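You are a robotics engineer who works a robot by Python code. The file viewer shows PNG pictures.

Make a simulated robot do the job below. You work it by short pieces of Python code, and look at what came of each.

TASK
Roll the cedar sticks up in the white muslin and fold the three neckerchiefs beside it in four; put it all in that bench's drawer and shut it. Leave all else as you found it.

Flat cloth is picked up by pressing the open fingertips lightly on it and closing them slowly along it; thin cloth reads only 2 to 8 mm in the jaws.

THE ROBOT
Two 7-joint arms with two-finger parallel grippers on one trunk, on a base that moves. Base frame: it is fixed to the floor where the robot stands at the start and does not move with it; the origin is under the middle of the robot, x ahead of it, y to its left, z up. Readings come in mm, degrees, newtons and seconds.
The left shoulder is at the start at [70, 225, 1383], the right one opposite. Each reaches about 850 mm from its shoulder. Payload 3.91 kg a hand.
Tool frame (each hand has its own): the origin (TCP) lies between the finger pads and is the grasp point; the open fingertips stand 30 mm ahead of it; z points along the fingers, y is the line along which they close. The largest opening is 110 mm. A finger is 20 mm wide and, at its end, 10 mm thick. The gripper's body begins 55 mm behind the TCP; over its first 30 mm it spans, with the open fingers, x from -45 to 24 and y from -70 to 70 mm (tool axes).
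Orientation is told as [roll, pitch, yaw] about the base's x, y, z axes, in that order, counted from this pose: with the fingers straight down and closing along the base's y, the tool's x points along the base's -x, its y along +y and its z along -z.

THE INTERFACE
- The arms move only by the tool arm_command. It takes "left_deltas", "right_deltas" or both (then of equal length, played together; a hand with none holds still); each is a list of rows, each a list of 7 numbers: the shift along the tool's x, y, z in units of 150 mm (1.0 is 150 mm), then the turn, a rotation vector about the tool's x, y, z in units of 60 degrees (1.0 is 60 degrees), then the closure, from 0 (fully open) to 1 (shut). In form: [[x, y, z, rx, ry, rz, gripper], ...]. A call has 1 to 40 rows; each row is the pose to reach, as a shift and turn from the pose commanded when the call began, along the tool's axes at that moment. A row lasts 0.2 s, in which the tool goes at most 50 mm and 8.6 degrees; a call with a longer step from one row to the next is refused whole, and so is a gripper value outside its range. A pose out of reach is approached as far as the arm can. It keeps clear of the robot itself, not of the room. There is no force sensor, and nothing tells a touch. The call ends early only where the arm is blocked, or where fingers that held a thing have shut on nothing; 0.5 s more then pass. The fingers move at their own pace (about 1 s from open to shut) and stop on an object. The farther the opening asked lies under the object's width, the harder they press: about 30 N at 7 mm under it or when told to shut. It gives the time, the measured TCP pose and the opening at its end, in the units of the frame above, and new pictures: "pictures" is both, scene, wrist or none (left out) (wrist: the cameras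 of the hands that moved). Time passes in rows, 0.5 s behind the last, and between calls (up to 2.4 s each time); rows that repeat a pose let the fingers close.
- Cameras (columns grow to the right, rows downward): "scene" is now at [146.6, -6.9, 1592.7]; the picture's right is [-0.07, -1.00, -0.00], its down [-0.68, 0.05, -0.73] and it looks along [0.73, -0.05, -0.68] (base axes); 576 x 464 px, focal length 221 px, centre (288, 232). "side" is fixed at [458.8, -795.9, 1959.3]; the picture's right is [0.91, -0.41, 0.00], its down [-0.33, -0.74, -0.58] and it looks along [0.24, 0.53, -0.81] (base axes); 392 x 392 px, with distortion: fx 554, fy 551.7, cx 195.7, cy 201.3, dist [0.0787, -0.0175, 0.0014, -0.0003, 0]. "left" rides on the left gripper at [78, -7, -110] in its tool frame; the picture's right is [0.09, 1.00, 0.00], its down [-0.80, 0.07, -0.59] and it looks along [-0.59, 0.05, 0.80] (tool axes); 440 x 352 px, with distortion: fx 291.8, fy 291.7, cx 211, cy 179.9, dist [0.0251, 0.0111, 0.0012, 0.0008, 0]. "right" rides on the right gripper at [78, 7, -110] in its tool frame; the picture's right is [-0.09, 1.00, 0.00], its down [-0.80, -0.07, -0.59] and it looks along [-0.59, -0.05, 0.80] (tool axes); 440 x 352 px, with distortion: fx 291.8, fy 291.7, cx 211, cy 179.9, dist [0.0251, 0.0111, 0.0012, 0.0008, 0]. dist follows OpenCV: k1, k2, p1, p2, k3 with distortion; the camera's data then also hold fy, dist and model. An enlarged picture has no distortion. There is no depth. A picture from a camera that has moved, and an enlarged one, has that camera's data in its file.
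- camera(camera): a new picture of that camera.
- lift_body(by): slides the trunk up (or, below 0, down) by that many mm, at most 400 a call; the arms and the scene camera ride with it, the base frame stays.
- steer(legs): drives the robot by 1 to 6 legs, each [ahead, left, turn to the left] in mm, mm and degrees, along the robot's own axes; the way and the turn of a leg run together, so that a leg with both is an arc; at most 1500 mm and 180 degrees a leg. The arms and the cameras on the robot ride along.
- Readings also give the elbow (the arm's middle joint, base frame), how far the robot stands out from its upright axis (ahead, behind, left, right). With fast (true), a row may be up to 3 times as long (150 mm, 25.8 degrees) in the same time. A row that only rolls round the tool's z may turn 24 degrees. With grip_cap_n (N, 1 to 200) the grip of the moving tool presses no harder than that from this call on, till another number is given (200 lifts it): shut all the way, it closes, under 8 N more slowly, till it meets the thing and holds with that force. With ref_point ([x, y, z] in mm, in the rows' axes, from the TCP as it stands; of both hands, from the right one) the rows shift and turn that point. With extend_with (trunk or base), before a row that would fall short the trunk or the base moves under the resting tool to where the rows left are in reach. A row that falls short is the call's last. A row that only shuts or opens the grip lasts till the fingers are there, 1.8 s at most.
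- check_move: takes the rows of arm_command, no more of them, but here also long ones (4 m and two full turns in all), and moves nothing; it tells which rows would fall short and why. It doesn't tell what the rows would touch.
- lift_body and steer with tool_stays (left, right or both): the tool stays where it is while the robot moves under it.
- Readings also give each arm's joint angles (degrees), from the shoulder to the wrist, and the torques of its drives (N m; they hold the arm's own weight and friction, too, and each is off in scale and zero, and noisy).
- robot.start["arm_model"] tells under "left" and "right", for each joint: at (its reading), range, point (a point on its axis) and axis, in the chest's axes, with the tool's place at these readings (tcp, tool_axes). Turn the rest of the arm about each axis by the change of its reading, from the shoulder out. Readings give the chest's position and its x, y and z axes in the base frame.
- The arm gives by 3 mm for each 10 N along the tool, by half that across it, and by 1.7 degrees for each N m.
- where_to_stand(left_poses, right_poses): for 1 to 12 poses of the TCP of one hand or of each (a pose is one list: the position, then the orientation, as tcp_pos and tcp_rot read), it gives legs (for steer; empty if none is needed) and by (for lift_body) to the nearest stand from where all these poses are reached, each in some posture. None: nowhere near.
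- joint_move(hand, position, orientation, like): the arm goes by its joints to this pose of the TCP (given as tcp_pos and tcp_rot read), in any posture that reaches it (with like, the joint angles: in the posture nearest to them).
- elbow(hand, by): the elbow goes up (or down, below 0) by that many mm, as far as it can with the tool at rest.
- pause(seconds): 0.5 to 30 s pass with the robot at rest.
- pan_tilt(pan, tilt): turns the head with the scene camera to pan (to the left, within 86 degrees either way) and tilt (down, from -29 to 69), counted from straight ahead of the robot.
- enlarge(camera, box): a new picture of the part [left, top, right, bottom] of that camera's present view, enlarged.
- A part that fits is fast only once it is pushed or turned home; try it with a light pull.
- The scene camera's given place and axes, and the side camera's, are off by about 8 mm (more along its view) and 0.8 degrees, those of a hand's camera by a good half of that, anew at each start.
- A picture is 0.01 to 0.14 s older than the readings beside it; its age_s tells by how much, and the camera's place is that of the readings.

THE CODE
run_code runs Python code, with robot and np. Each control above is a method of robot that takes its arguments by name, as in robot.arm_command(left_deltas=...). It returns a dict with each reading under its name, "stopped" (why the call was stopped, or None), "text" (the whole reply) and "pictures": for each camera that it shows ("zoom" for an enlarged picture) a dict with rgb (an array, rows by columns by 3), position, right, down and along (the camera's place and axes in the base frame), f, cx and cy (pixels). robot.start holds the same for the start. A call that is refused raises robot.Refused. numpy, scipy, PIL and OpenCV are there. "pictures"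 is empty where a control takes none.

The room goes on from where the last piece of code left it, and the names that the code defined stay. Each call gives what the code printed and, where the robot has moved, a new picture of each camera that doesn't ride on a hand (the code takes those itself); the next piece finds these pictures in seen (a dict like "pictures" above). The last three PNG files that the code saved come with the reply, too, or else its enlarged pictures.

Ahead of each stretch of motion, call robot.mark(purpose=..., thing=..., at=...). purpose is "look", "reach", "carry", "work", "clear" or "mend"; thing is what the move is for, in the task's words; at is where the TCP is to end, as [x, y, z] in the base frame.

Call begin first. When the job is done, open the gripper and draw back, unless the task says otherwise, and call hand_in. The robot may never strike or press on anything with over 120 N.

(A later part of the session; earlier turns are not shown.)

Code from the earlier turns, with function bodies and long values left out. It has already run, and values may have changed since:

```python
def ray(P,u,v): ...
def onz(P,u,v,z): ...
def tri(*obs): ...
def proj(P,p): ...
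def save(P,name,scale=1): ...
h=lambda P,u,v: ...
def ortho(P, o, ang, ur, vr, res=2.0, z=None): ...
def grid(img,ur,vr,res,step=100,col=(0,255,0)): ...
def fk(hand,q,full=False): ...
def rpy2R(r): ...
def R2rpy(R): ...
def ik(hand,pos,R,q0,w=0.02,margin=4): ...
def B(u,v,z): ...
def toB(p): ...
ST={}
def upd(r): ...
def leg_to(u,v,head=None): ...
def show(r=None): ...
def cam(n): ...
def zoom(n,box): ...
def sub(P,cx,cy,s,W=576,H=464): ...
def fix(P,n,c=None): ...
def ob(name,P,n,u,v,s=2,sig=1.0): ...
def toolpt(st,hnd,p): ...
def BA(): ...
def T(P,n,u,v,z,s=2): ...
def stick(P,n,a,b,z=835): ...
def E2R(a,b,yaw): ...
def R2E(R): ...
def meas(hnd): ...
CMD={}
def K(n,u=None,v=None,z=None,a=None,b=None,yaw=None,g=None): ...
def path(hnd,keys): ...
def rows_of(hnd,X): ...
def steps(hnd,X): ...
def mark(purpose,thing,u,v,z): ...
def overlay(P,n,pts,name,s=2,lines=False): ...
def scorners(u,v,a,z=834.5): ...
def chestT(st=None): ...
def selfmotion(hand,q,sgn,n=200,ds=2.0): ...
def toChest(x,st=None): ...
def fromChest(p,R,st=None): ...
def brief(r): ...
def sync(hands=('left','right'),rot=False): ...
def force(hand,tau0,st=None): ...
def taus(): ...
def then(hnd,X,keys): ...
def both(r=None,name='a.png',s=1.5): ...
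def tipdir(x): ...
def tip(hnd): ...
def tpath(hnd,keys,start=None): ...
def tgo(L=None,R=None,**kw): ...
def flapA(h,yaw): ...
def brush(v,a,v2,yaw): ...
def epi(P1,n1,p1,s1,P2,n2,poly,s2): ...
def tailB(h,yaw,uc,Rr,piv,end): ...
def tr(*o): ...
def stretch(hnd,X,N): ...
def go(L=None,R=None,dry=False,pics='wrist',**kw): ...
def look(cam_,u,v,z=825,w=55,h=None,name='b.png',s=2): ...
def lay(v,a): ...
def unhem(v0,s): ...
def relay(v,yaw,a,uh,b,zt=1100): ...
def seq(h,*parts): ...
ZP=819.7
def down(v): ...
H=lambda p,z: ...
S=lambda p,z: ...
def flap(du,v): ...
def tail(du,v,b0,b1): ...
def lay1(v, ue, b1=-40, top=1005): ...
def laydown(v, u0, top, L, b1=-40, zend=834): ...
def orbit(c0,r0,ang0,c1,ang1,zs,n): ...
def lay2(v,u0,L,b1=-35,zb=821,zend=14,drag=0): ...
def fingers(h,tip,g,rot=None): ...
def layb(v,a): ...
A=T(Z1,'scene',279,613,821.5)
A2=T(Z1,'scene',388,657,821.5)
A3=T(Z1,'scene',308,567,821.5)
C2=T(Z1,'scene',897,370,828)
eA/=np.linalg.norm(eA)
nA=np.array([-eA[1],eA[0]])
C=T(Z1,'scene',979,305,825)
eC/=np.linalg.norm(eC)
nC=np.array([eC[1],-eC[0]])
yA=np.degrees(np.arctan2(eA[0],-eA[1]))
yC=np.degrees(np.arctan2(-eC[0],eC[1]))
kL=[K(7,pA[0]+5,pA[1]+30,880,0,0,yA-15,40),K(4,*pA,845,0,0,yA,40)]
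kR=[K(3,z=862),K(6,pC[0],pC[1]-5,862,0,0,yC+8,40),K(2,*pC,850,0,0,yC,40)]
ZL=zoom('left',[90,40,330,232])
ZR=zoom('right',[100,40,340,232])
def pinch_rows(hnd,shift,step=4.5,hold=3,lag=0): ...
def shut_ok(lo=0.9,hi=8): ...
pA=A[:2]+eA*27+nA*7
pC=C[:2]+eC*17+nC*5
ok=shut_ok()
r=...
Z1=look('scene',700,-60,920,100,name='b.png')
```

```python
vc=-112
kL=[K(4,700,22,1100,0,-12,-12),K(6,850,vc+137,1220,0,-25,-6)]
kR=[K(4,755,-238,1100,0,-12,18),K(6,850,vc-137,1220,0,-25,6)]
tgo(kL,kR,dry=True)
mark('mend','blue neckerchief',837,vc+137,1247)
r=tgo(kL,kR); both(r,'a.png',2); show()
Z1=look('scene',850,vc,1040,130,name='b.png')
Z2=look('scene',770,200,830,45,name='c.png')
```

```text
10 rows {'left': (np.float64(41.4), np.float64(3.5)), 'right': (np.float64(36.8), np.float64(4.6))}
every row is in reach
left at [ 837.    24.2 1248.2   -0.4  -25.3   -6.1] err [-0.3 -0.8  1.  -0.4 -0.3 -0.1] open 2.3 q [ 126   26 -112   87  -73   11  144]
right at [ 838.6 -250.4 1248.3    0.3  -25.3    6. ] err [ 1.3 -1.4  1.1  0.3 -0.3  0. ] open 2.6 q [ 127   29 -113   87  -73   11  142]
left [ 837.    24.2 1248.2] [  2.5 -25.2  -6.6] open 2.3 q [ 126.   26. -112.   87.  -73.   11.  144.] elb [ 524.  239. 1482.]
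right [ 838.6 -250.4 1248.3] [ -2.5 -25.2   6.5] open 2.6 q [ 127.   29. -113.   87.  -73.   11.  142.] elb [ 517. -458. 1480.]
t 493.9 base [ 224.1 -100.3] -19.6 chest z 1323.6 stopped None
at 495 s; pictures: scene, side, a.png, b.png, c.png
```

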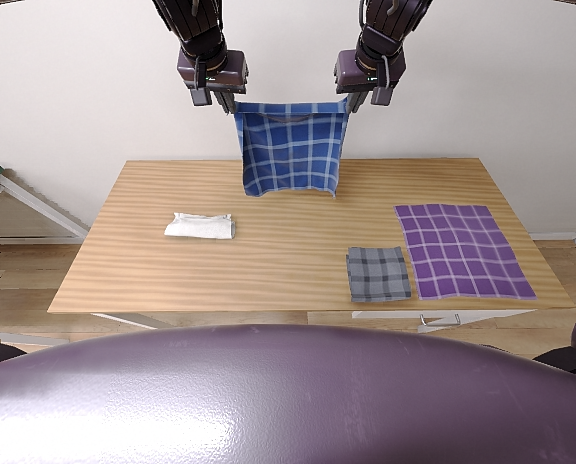

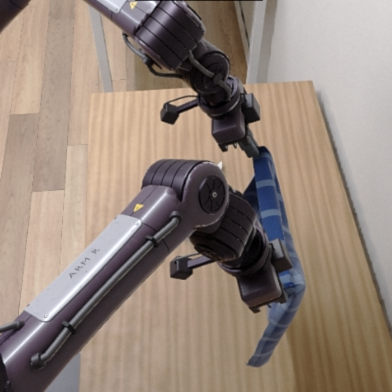

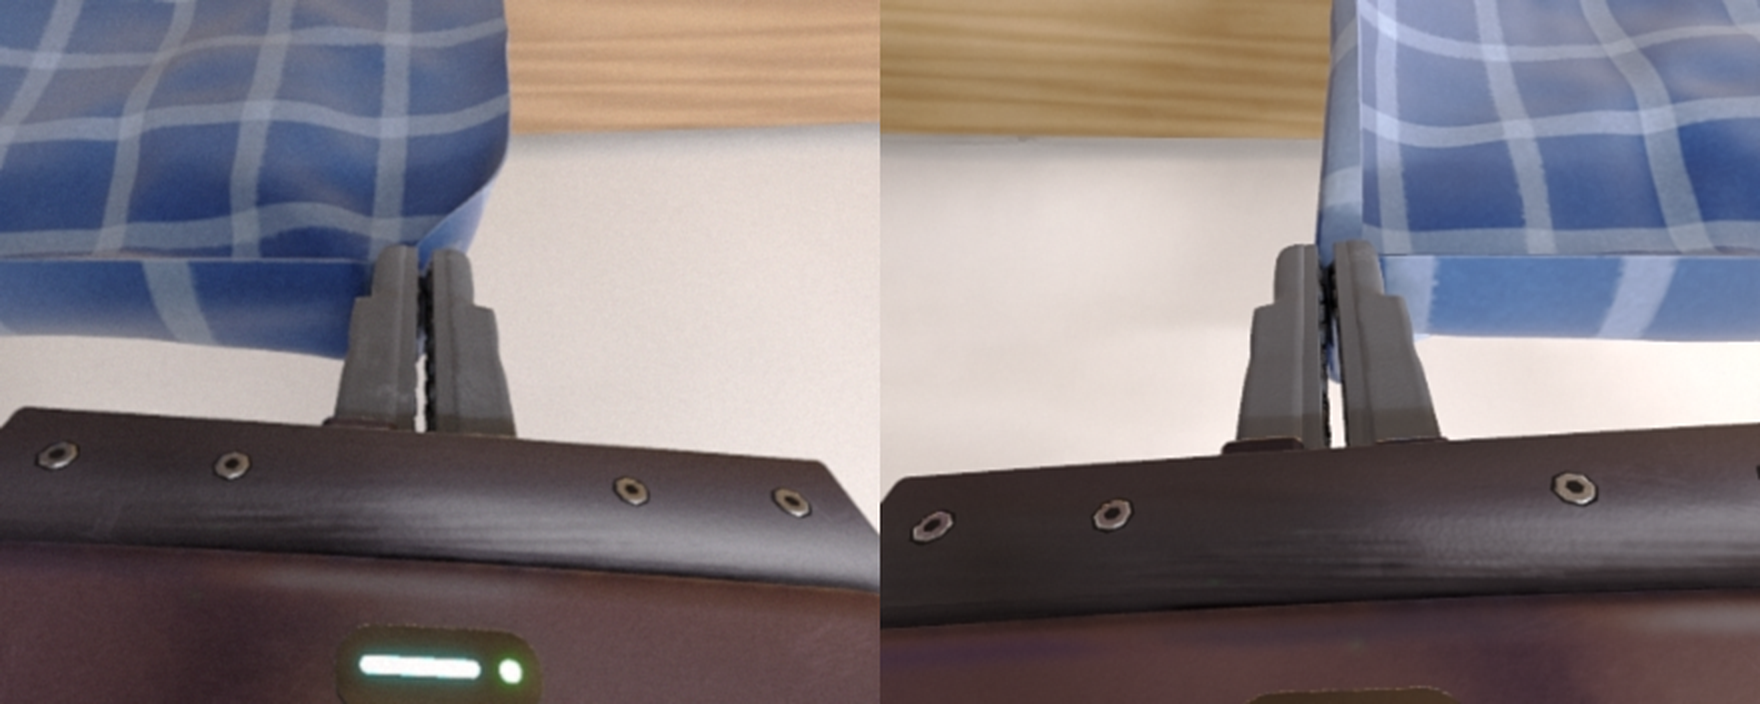

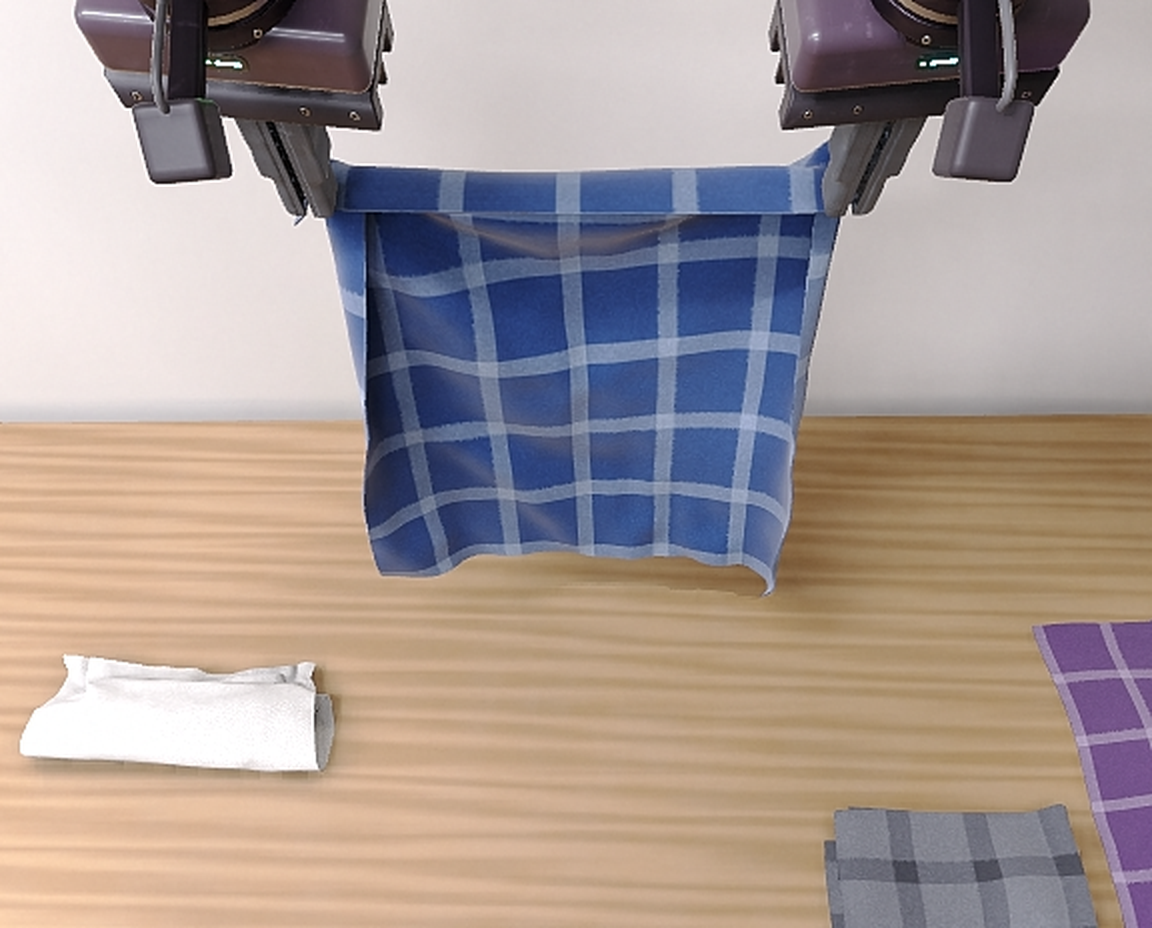

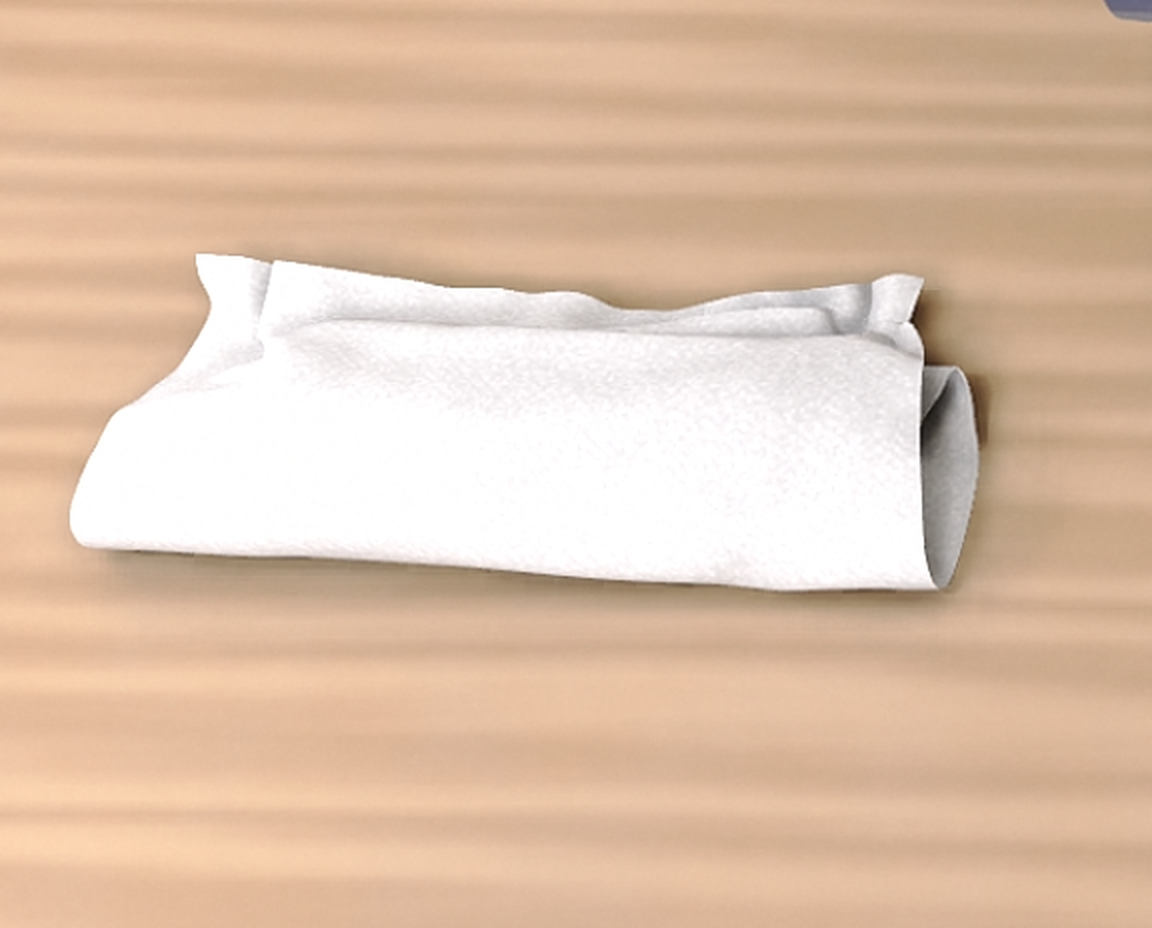

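```python
print([T(Z2,'scene',*p) for p in [(85,547,826),(940,590,826),(196,254,840),(923,277,840),(978,440,821)]])
vc=-114
def layaway(v,yaw,b0):
    return [K(7,640,v,1205,0,b0/2,yaw),K(4,548,v,1175,0,b0),K(3,545,v,1140,0,b0),K(3,590,v,1115,0,b0),K(4,665,v,1045,0,b0),K(4,755,v,950,0,8),K(4,832,v,868,0,4),K(3,866,v,832,0,0)]
for b0,yy in [(5,12),(15,12),(15,25),(0,25)]:
    print(b0,yy); tgo(layaway(vc+137,-yy,b0),layaway(vc-137,yy,b0),dry=True)
```

```text
[array([746. , 334.9, 826. ]), array([732.8,  92.8, 826. ]), array([837. , 321.9, 840. ]), array([829.3, 107.6, 840. ]), array([785.2,  89.9, 821. ])]
5 12
32 rows {'left': (np.float64(37.3), np.float64(5.7)), 'right': (np.float64(37.3), np.float64(5.7))}
every row is in reach
15 12
32 rows {'left': (np.float64(36.8), np.float64(6.4)), 'right': (np.float64(36.8), np.float64(6.4))}
every row is in reach
15 25
32 rows {'left': (np.float64(36.8), np.float64(7.5)), 'right': (np.float64(36.8), np.float64(7.5))}
every row is in reach
0 25
32 rows {'left': (np.float64(37.5), np.float64(6.7)), 'right': (np.float64(37.5), np.float64(6.7))}
every row is in reach
at 498 s; pictures: scene, side
```

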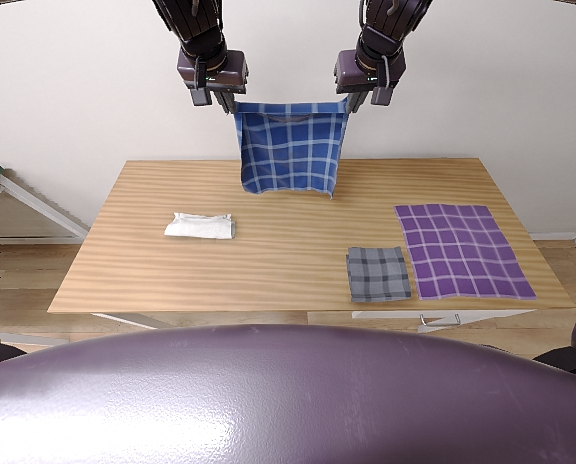

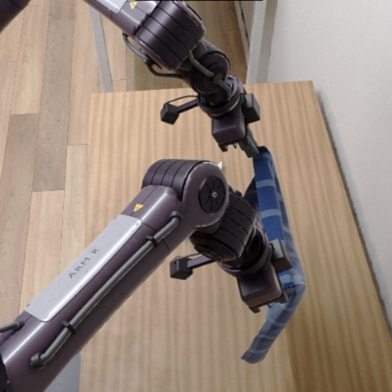

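```python
def layaway(v,yaw,b0):
    return [K(7,640,v,1200,0,0,yaw),K(4,545,v,1168,0,b0),K(3,540,v,1138,0,b0),K(3,585,v,1113,0,b0),K(4,660,v,1043,0,b0),K(4,750,v,950,0,b0),K(4,826,v,868,0,b0-2),K(3,858,v,832,0,b0-6,yaw/2)]
kL=layaway(vc+137,-12,12); kR=layaway(vc-137,12,12)
tgo(kL,kR,dry=True)
mark('mend','blue neckerchief',861,vc+137,862)
r=tgo(kL,kR); both(r,'a.png',2); show()
Z1=look('scene',710,vc,821,85,name='b.png')
```

```text
32 rows {'left': (np.float64(37.6), np.float64(4.9)), 'right': (np.float64(37.6), np.float64(4.9))}
left hand would fall short: row 30, 31, 32 (row 30: joint 3 at its end (1 is at the shoulder); short by 18.0 mm and 2.0 degrees; another posture of the arm reaches the last pose; with extend_with the robot looks for a place from which the rows are in reach)
right hand would fall short: row 30, 31, 32 (row 30: joint 3 at its end (1 is at the shoulder); short by 18.0 mm and 2.0 degrees; another posture of the arm reaches the last pose; with extend_with the robot looks for a place from which the rows are in reach)
left at [835.   20.7 893.7  -0.1   9.5 -11.8] err [-26.2  -2.3  31.9  -0.1   3.5  -5.8] open 2.3 q [  80   -8 -144   22  -62   48  122]
right at [ 837.2 -251.5  893.4    0.2    9.8   11.5] err [-24.   -0.5  31.6   0.2   3.8   5.5] open 2.6 q [  80   -6 -146   23  -60   50  121]
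['left hand out of reach, approached as far as the arm can: row 30 (row 30: joint 3 at its end (1 is at the shoulder); short by 18.0 mm and 2.0 degrees)', 'right hand out of reach, approached as far as the arm can: row 30 (row 30: joint 3 at its end (1 is at the shoulder); short by 18.0 mm and 2.0 degrees)']
left [835.   20.7 893.7] [ -2.1   9.3 -12. ] open 2.3 q [  80.   -8. -144.   22.  -62.   48.  122.] elb [ 585.   70. 1257.]
right [ 837.2 -251.5  893.4] [ 2.2  9.6 11.7] open 2.6 q [  80.   -6. -146.   23.  -60.   50.  121.] elb [ 585. -287. 1257.]
t 504.3 base [ 224.1 -100.3] -19.6 chest z 1323.2 stopped None
at 504 s; pictures: scene, side, a.png, b.png
```

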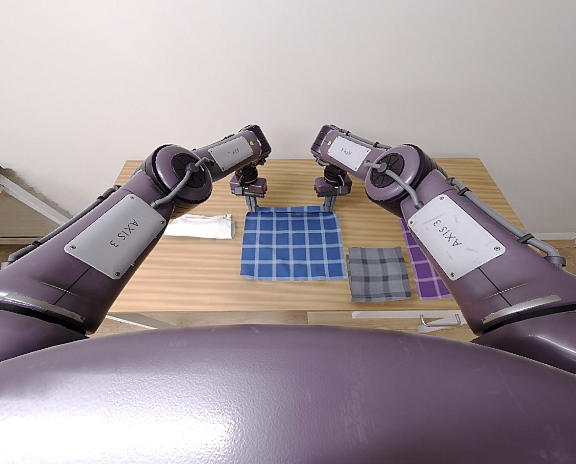

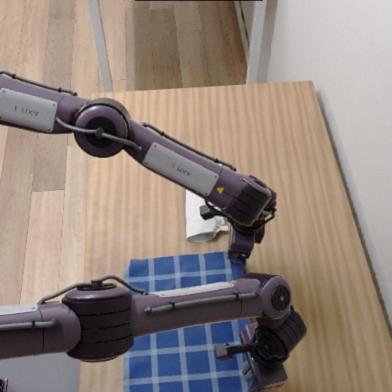

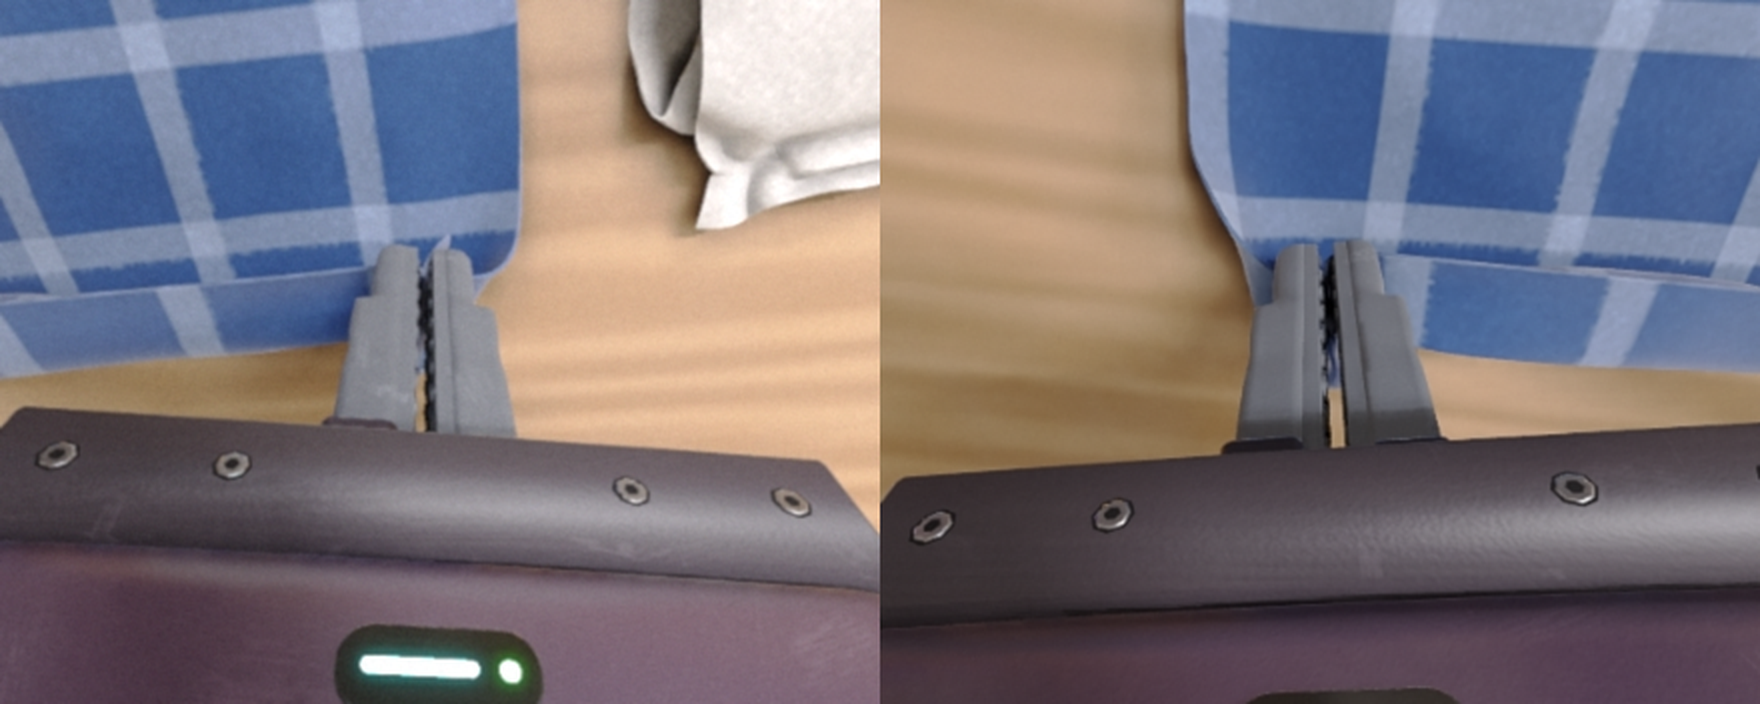

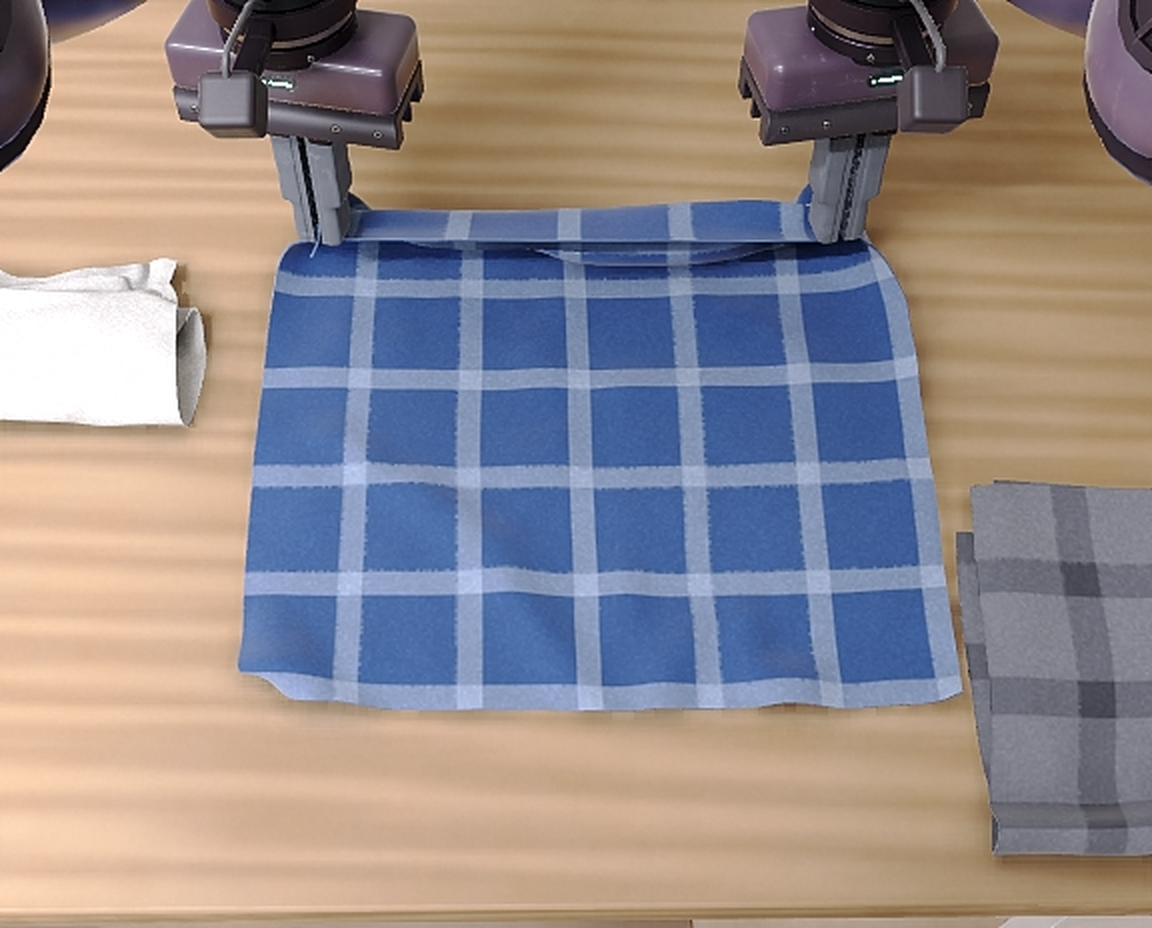

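```python
def ok_move(L,R,tip=True):
    import io,contextlib
    s=io.StringIO()
    with contextlib.redirect_stdout(s): (tgo if tip else go)(L,R,dry=True)
    t=s.getvalue(); good='every row is in reach' in t
    if not good: print(t)
    return good
kL=[K(5,882,23,860,0,-12),K(2,888,23,860,0,-14,g=30),K(3,893,25,875,0,-15,g=40),K(3,870,35,905,0,-10,-30,50)]
kR=[K(5,882,-251,860,0,-12),K(2,888,-251,860,0,-14,g=30),K(3,893,-253,875,0,-15,g=40),K(3,870,-263,905,0,-10,30,50)]
kL+=[K(9,765,42,850,0,0,-90,52)]; kR+=[K(9,765,-280,850,0,0,90,52)]
if ok_move(kL,kR):
    mark('mend','blue neckerchief',765,42,880)
    r=tgo(kL,kR); both(r,'a.png',2); show()
    PL=r['pictures']['left']; PR=r['pictures']['right']
    Z1=look('scene',750,vc,821,85,name='b.png')
```

```text
stretched to 24
left at [762.1  43.1 880.5  -0.2   0.2 -89.9] err [-2.9  1.1  0.5 -0.2  0.2  0.1] open 51.2 q [  90   20 -127   74  -54    9   58]
right at [ 761.5 -280.   881.3    0.2   -0.4   90. ] err [-3.5  0.   1.3  0.2 -0.4  0. ] open 50.8 q [  90   24 -126   76  -54    8   54]
left [762.1  43.1 880.5] [ -0.2  -0.2 -89.9] open 51.2 q [  90.   20. -127.   74.  -54.    9.   58.] elb [ 585.  208. 1309.]
right [ 761.5 -280.   881.3] [-0.4 -0.2 90. ] open 50.8 q [  90.   24. -126.   76.  -54.    8.   54.] elb [ 575. -437. 1310.]
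t 510.1 base [ 224.1 -100.3] -19.6 chest z 1322.3 stopped None
at 510 s; pictures: scene, side, a.png, b.png
```

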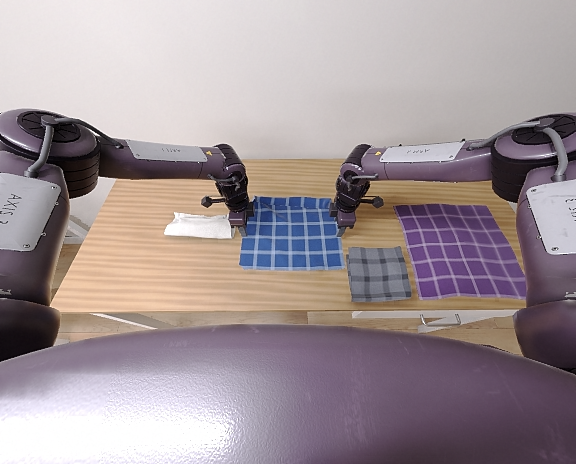

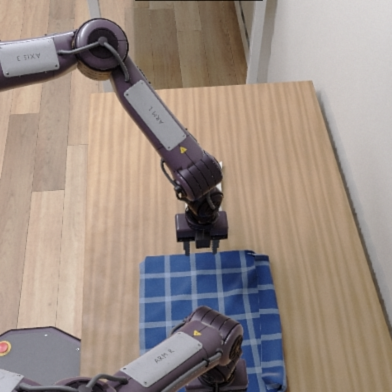

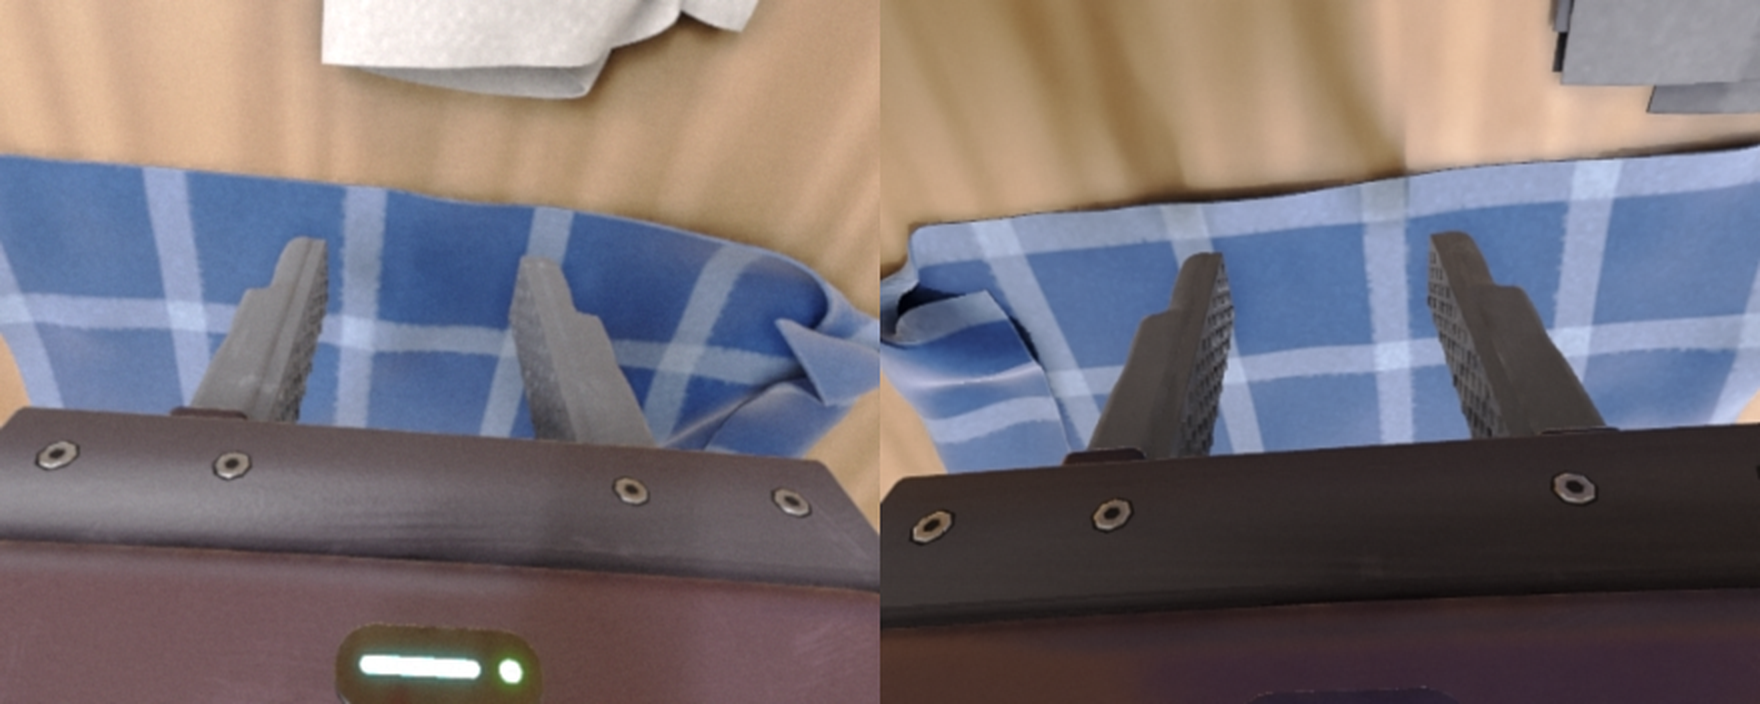

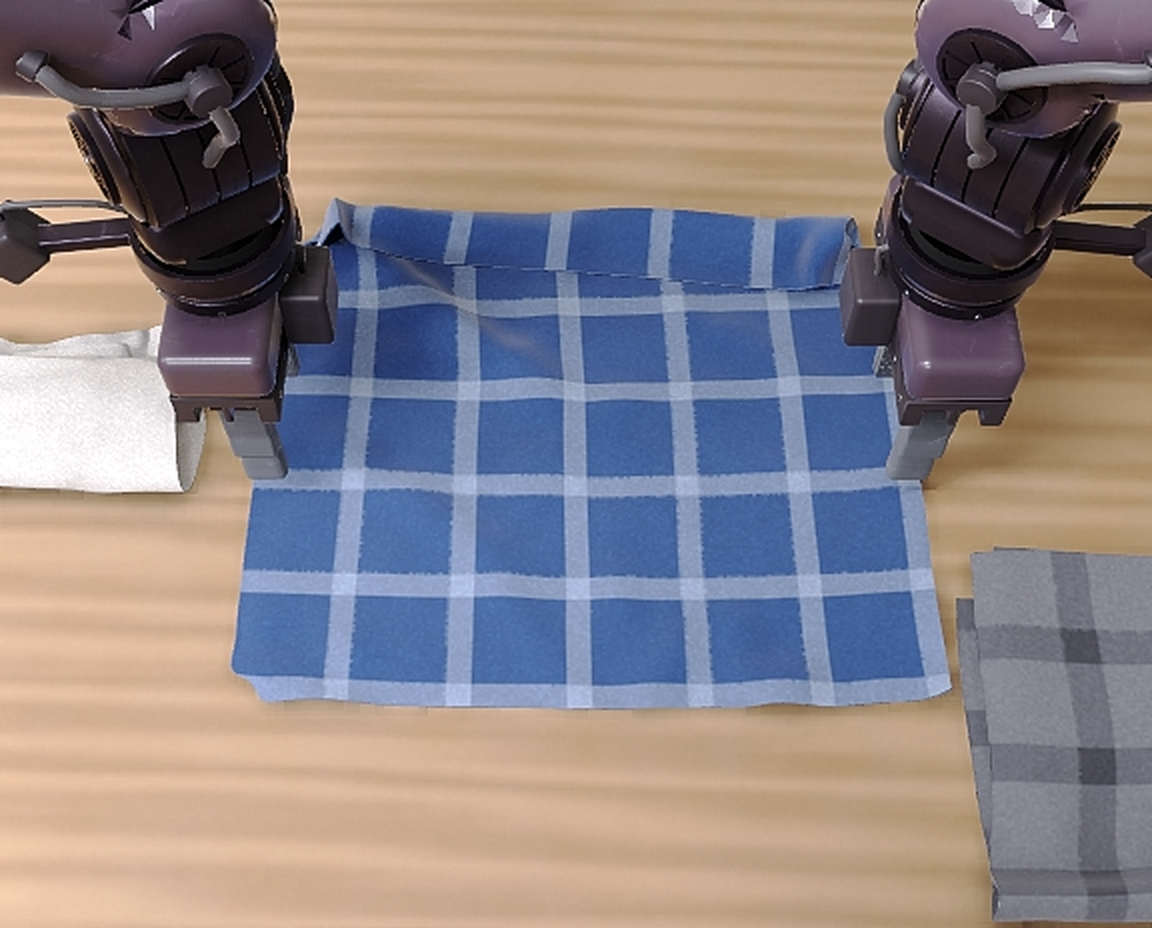

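```python
mL=T(PL,'left',533,205,822); mR=T(PR,'right',323,204,822); print(mL,mR)
pl=(mL[0],mL[1]-9); pr=(mR[0],mR[1]+9)
mark('mend','blue neckerchief',*pl,850)
r=go(seq('left',('t',[K(3,*pl,826),K(1,z=ZP),K(1)]),('p',(0,0),4.0)),seq('right',('t',[K(3,*pr,826),K(1,z=ZP),K(1)]),('p',(0,0),4.0)),pics='none')
ok=shut_ok()
Z0=look('scene',780,vc,821,85,name='c.png')
hs=np.linalg.norm(np.array(pl)-pr)/2+2; vc=-117
kL=[K(2,None,None,845),K(4,805,vc+hs-1,950),K(4,835,vc+hs,1015)]; kR=[K(2,None,None,845),K(4,805,vc-hs+1,950),K(4,835,vc-hs,1015)]
if ok and ok_move(kL,kR):
    mark('work','blue neckerchief',835,vc+hs,1045)
    r=tgo(kL,kR)
both(None,'a.png',2)
Z1=look('scene',820,vc,920,100,name='b.png')
```

```text
[795.   55.5 822. ] [ 797.1 -291.5  822. ]
left at [793.   47.3 851.7  -0.5  -0.1 -89.9] err [-2.   0.9  2.  -0.5 -0.1  0.1] open 4.0 q [  83   15 -125   60  -54   11   51]
right at [ 794.4 -282.1  851.8   -0.1   -0.3   90. ] err [-2.7  0.4  2.1 -0.1 -0.3  0. ] open 2.3 q [  83   18 -125   60  -54   11   47]
jaws [4.0, 2.3]
left at [ 833.    51.  1045.7   -0.4    0.1  -89.9] err [-2.   1.5  0.7 -0.4  0.1  0.1] open 2.3 q [ 103   18 -119   64  -72   22   47]
right at [ 831.8 -282.7 1046.1   -0.1   -0.2   90. ] err [-3.2  0.8  1.1 -0.1 -0.2  0. ] open 2.3 q [ 104   20 -120   66  -72   22   45]
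at 524 s; pictures: scene, side, c.png, a.png, b.png
```

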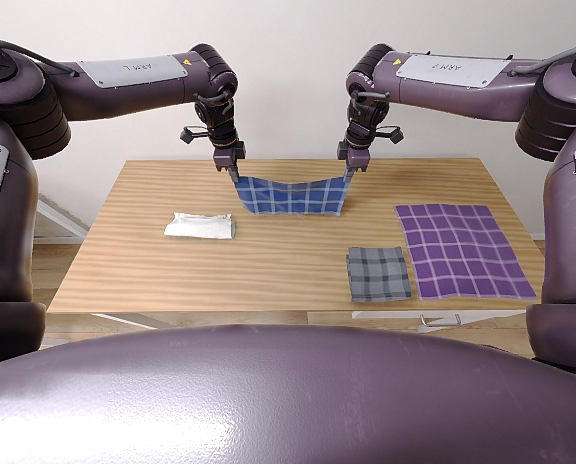

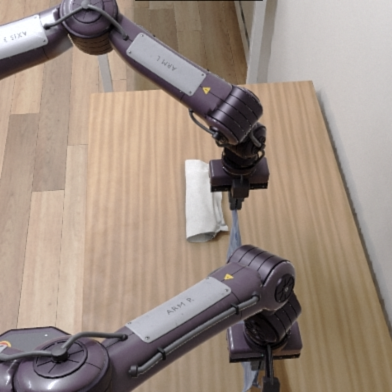

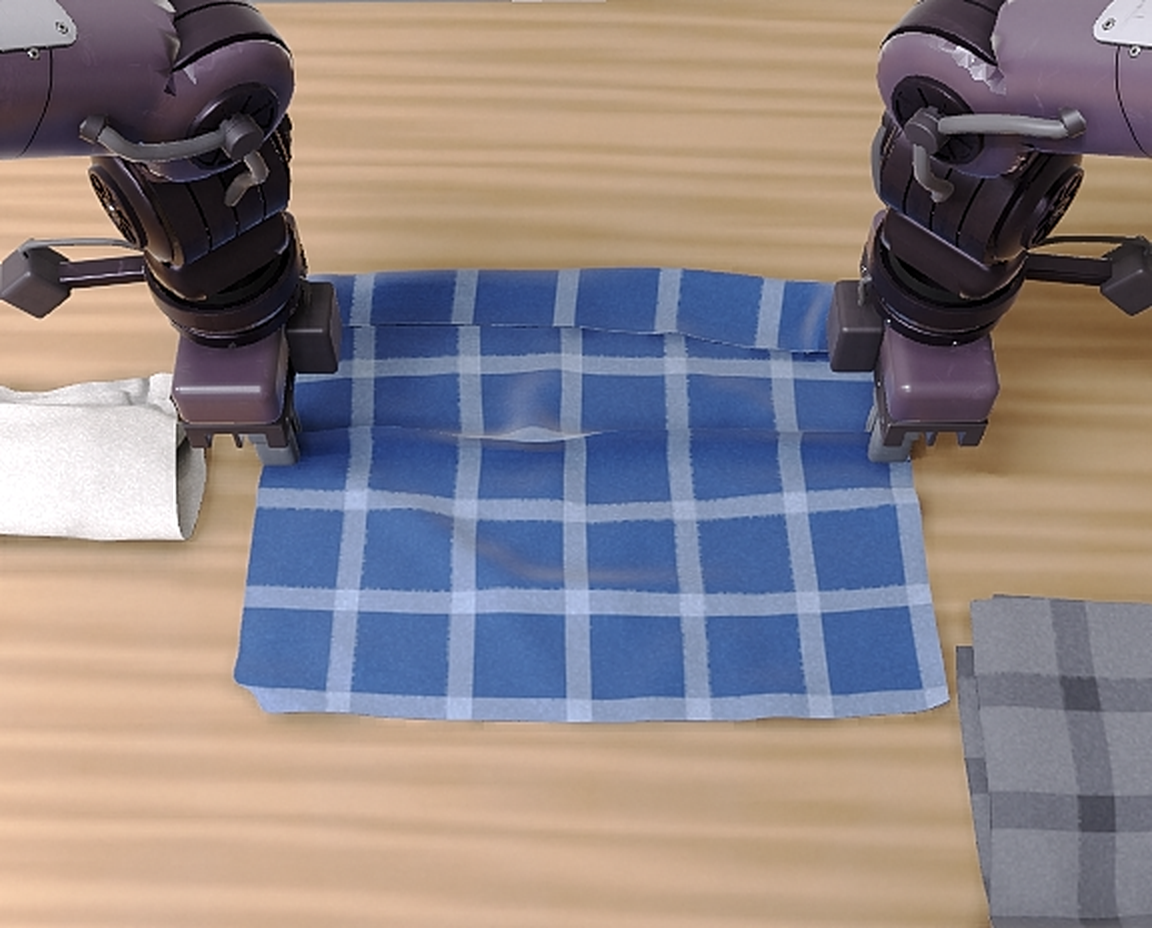

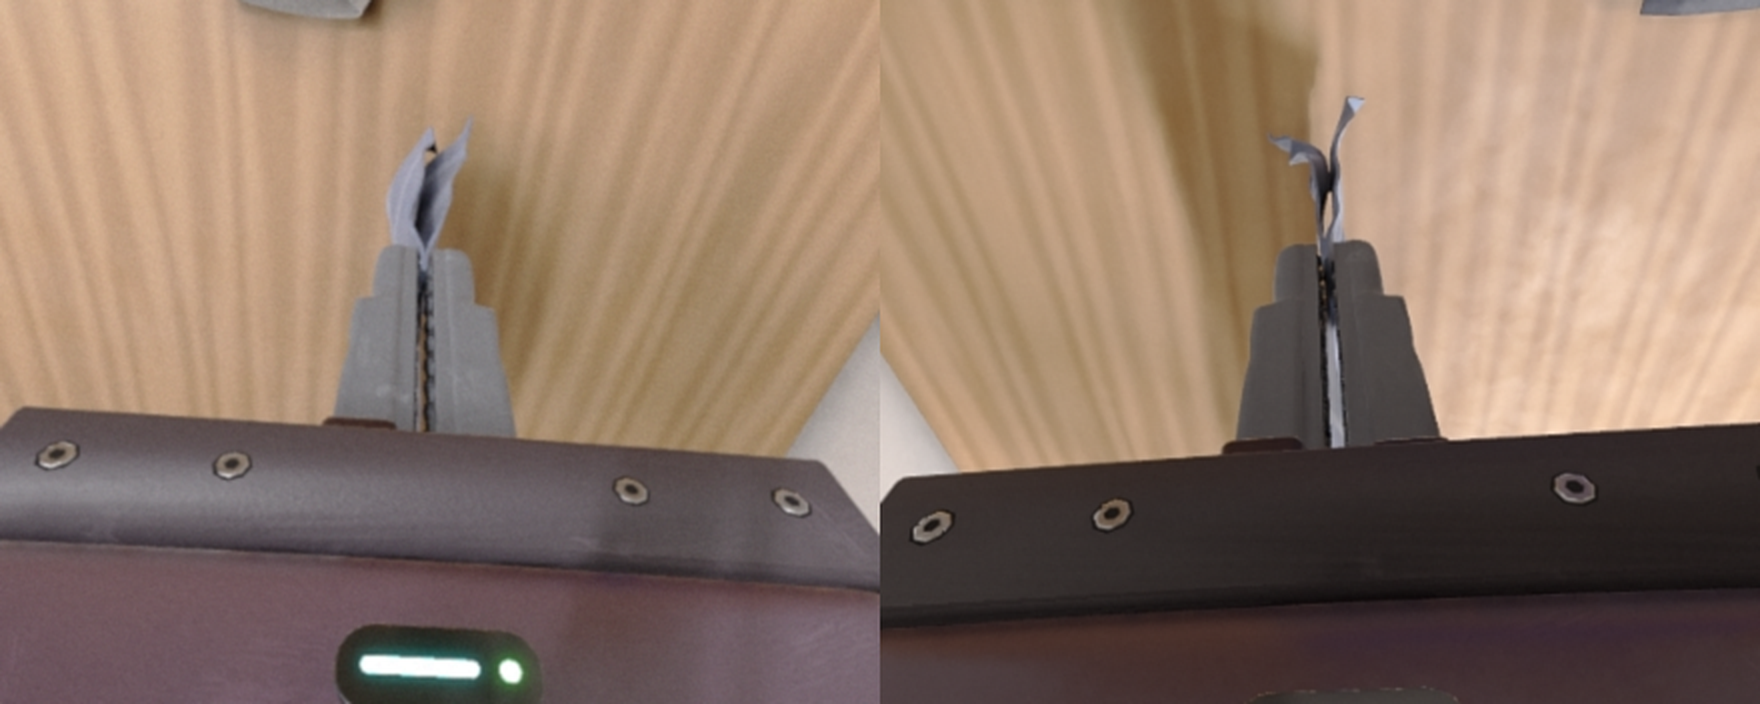

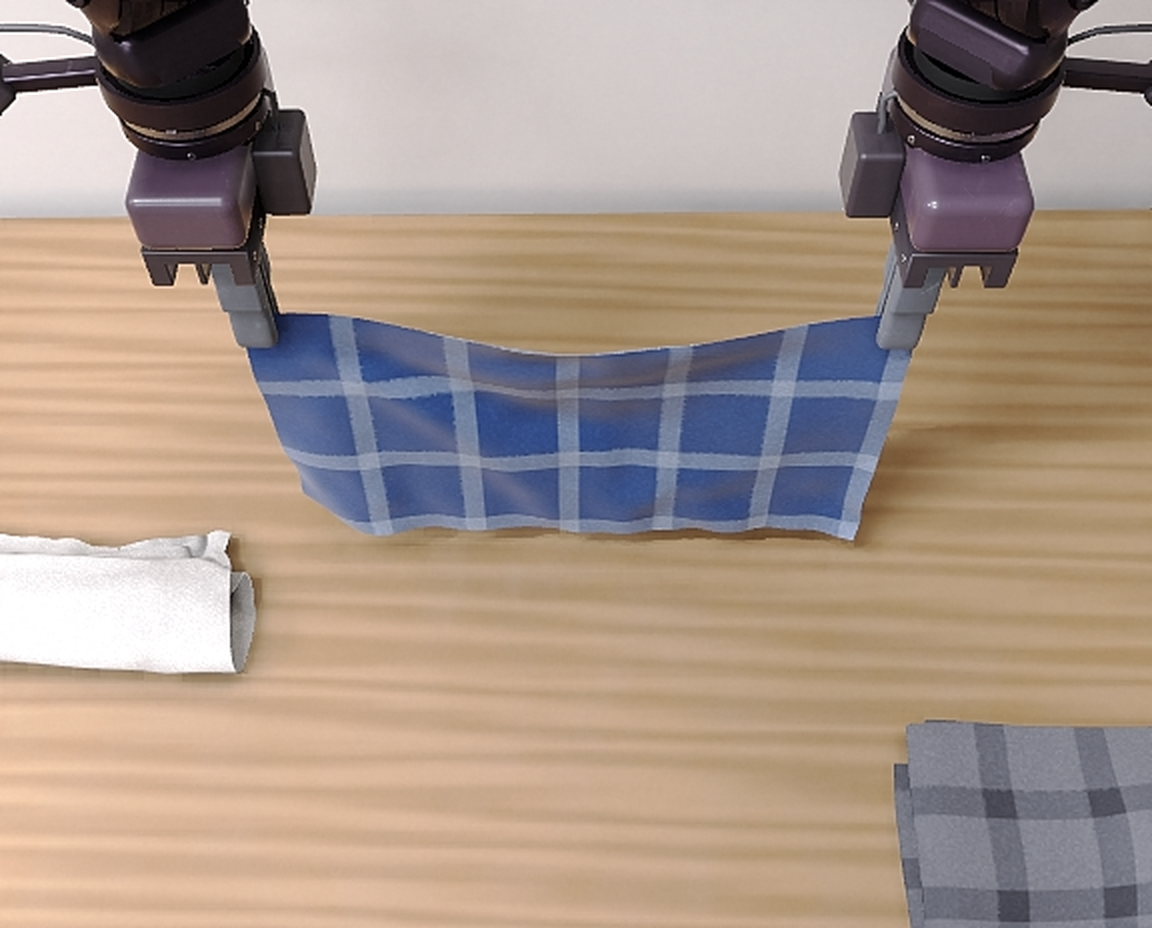

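```python
sync()
kL=laydown(vc+hs+4,835,1010,158); kR=laydown(vc-hs-3,835,1010,158)
for k in (kL,kR):
    k[-1][1][0]-=8; k[-2][1][0]-=8; k[-3][1][0]-=8; k[1][1][0]-=8
ue=kL[-1][1][0]
relL=[K(2,ue-2,None,837,g=16),K(3,ue-22,None,862,0,-34),K(6,ue+80,vc+105,895,0,-12,-130,40),K(8,ue+145,vc+3,850,0,0,-180,54)]
relR=[K(2,ue-2,None,837,g=16),K(3,ue-22,None,862,0,-34),K(6,ue-18,vc-115,885,0,-12,50,40),K(8,ue-4,vc,850,0,0,0,54)]
if ok_move(kL,kR):
    mark('work','blue neckerchief',ue-19,vc+hs,857)
    r=tgo(kL,kR)
    both(r,'a.png',2); show()
    Z1=look('scene',720,vc,821,85,name='b.png')
```

```text
left at [615.2  52.8 857.4  -0.1 -39.8 -90.1] err [-0.5 -0.7  0.4 -0.1  0.2 -0.2] open 2.3 q [  78   41 -141  118    3  -65   34]
right at [ 615.8 -287.4  856.5    0.3  -39.9   90.1] err [ 0.1 -1.  -0.5  0.3  0.1  0.1] open 2.3 q [  74   49 -140  118   15  -60   17]
left [615.2  52.8 857.4] [ 39.8   0.  -90.1] open 2.3 q [  78.   41. -141.  118.    3.  -65.   34.] elb [ 524.  308. 1257.]
right [ 615.8 -287.4  856.5] [-39.9  -0.2  90.1] open 2.3 q [  74.   49. -140.  118.   15.  -60.   17.] elb [ 488. -548. 1251.]
t 527.4 base [ 224.1 -100.3] -19.6 chest z 1322.9 stopped None
at 528 s; pictures: scene, side, a.png, b.png
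```

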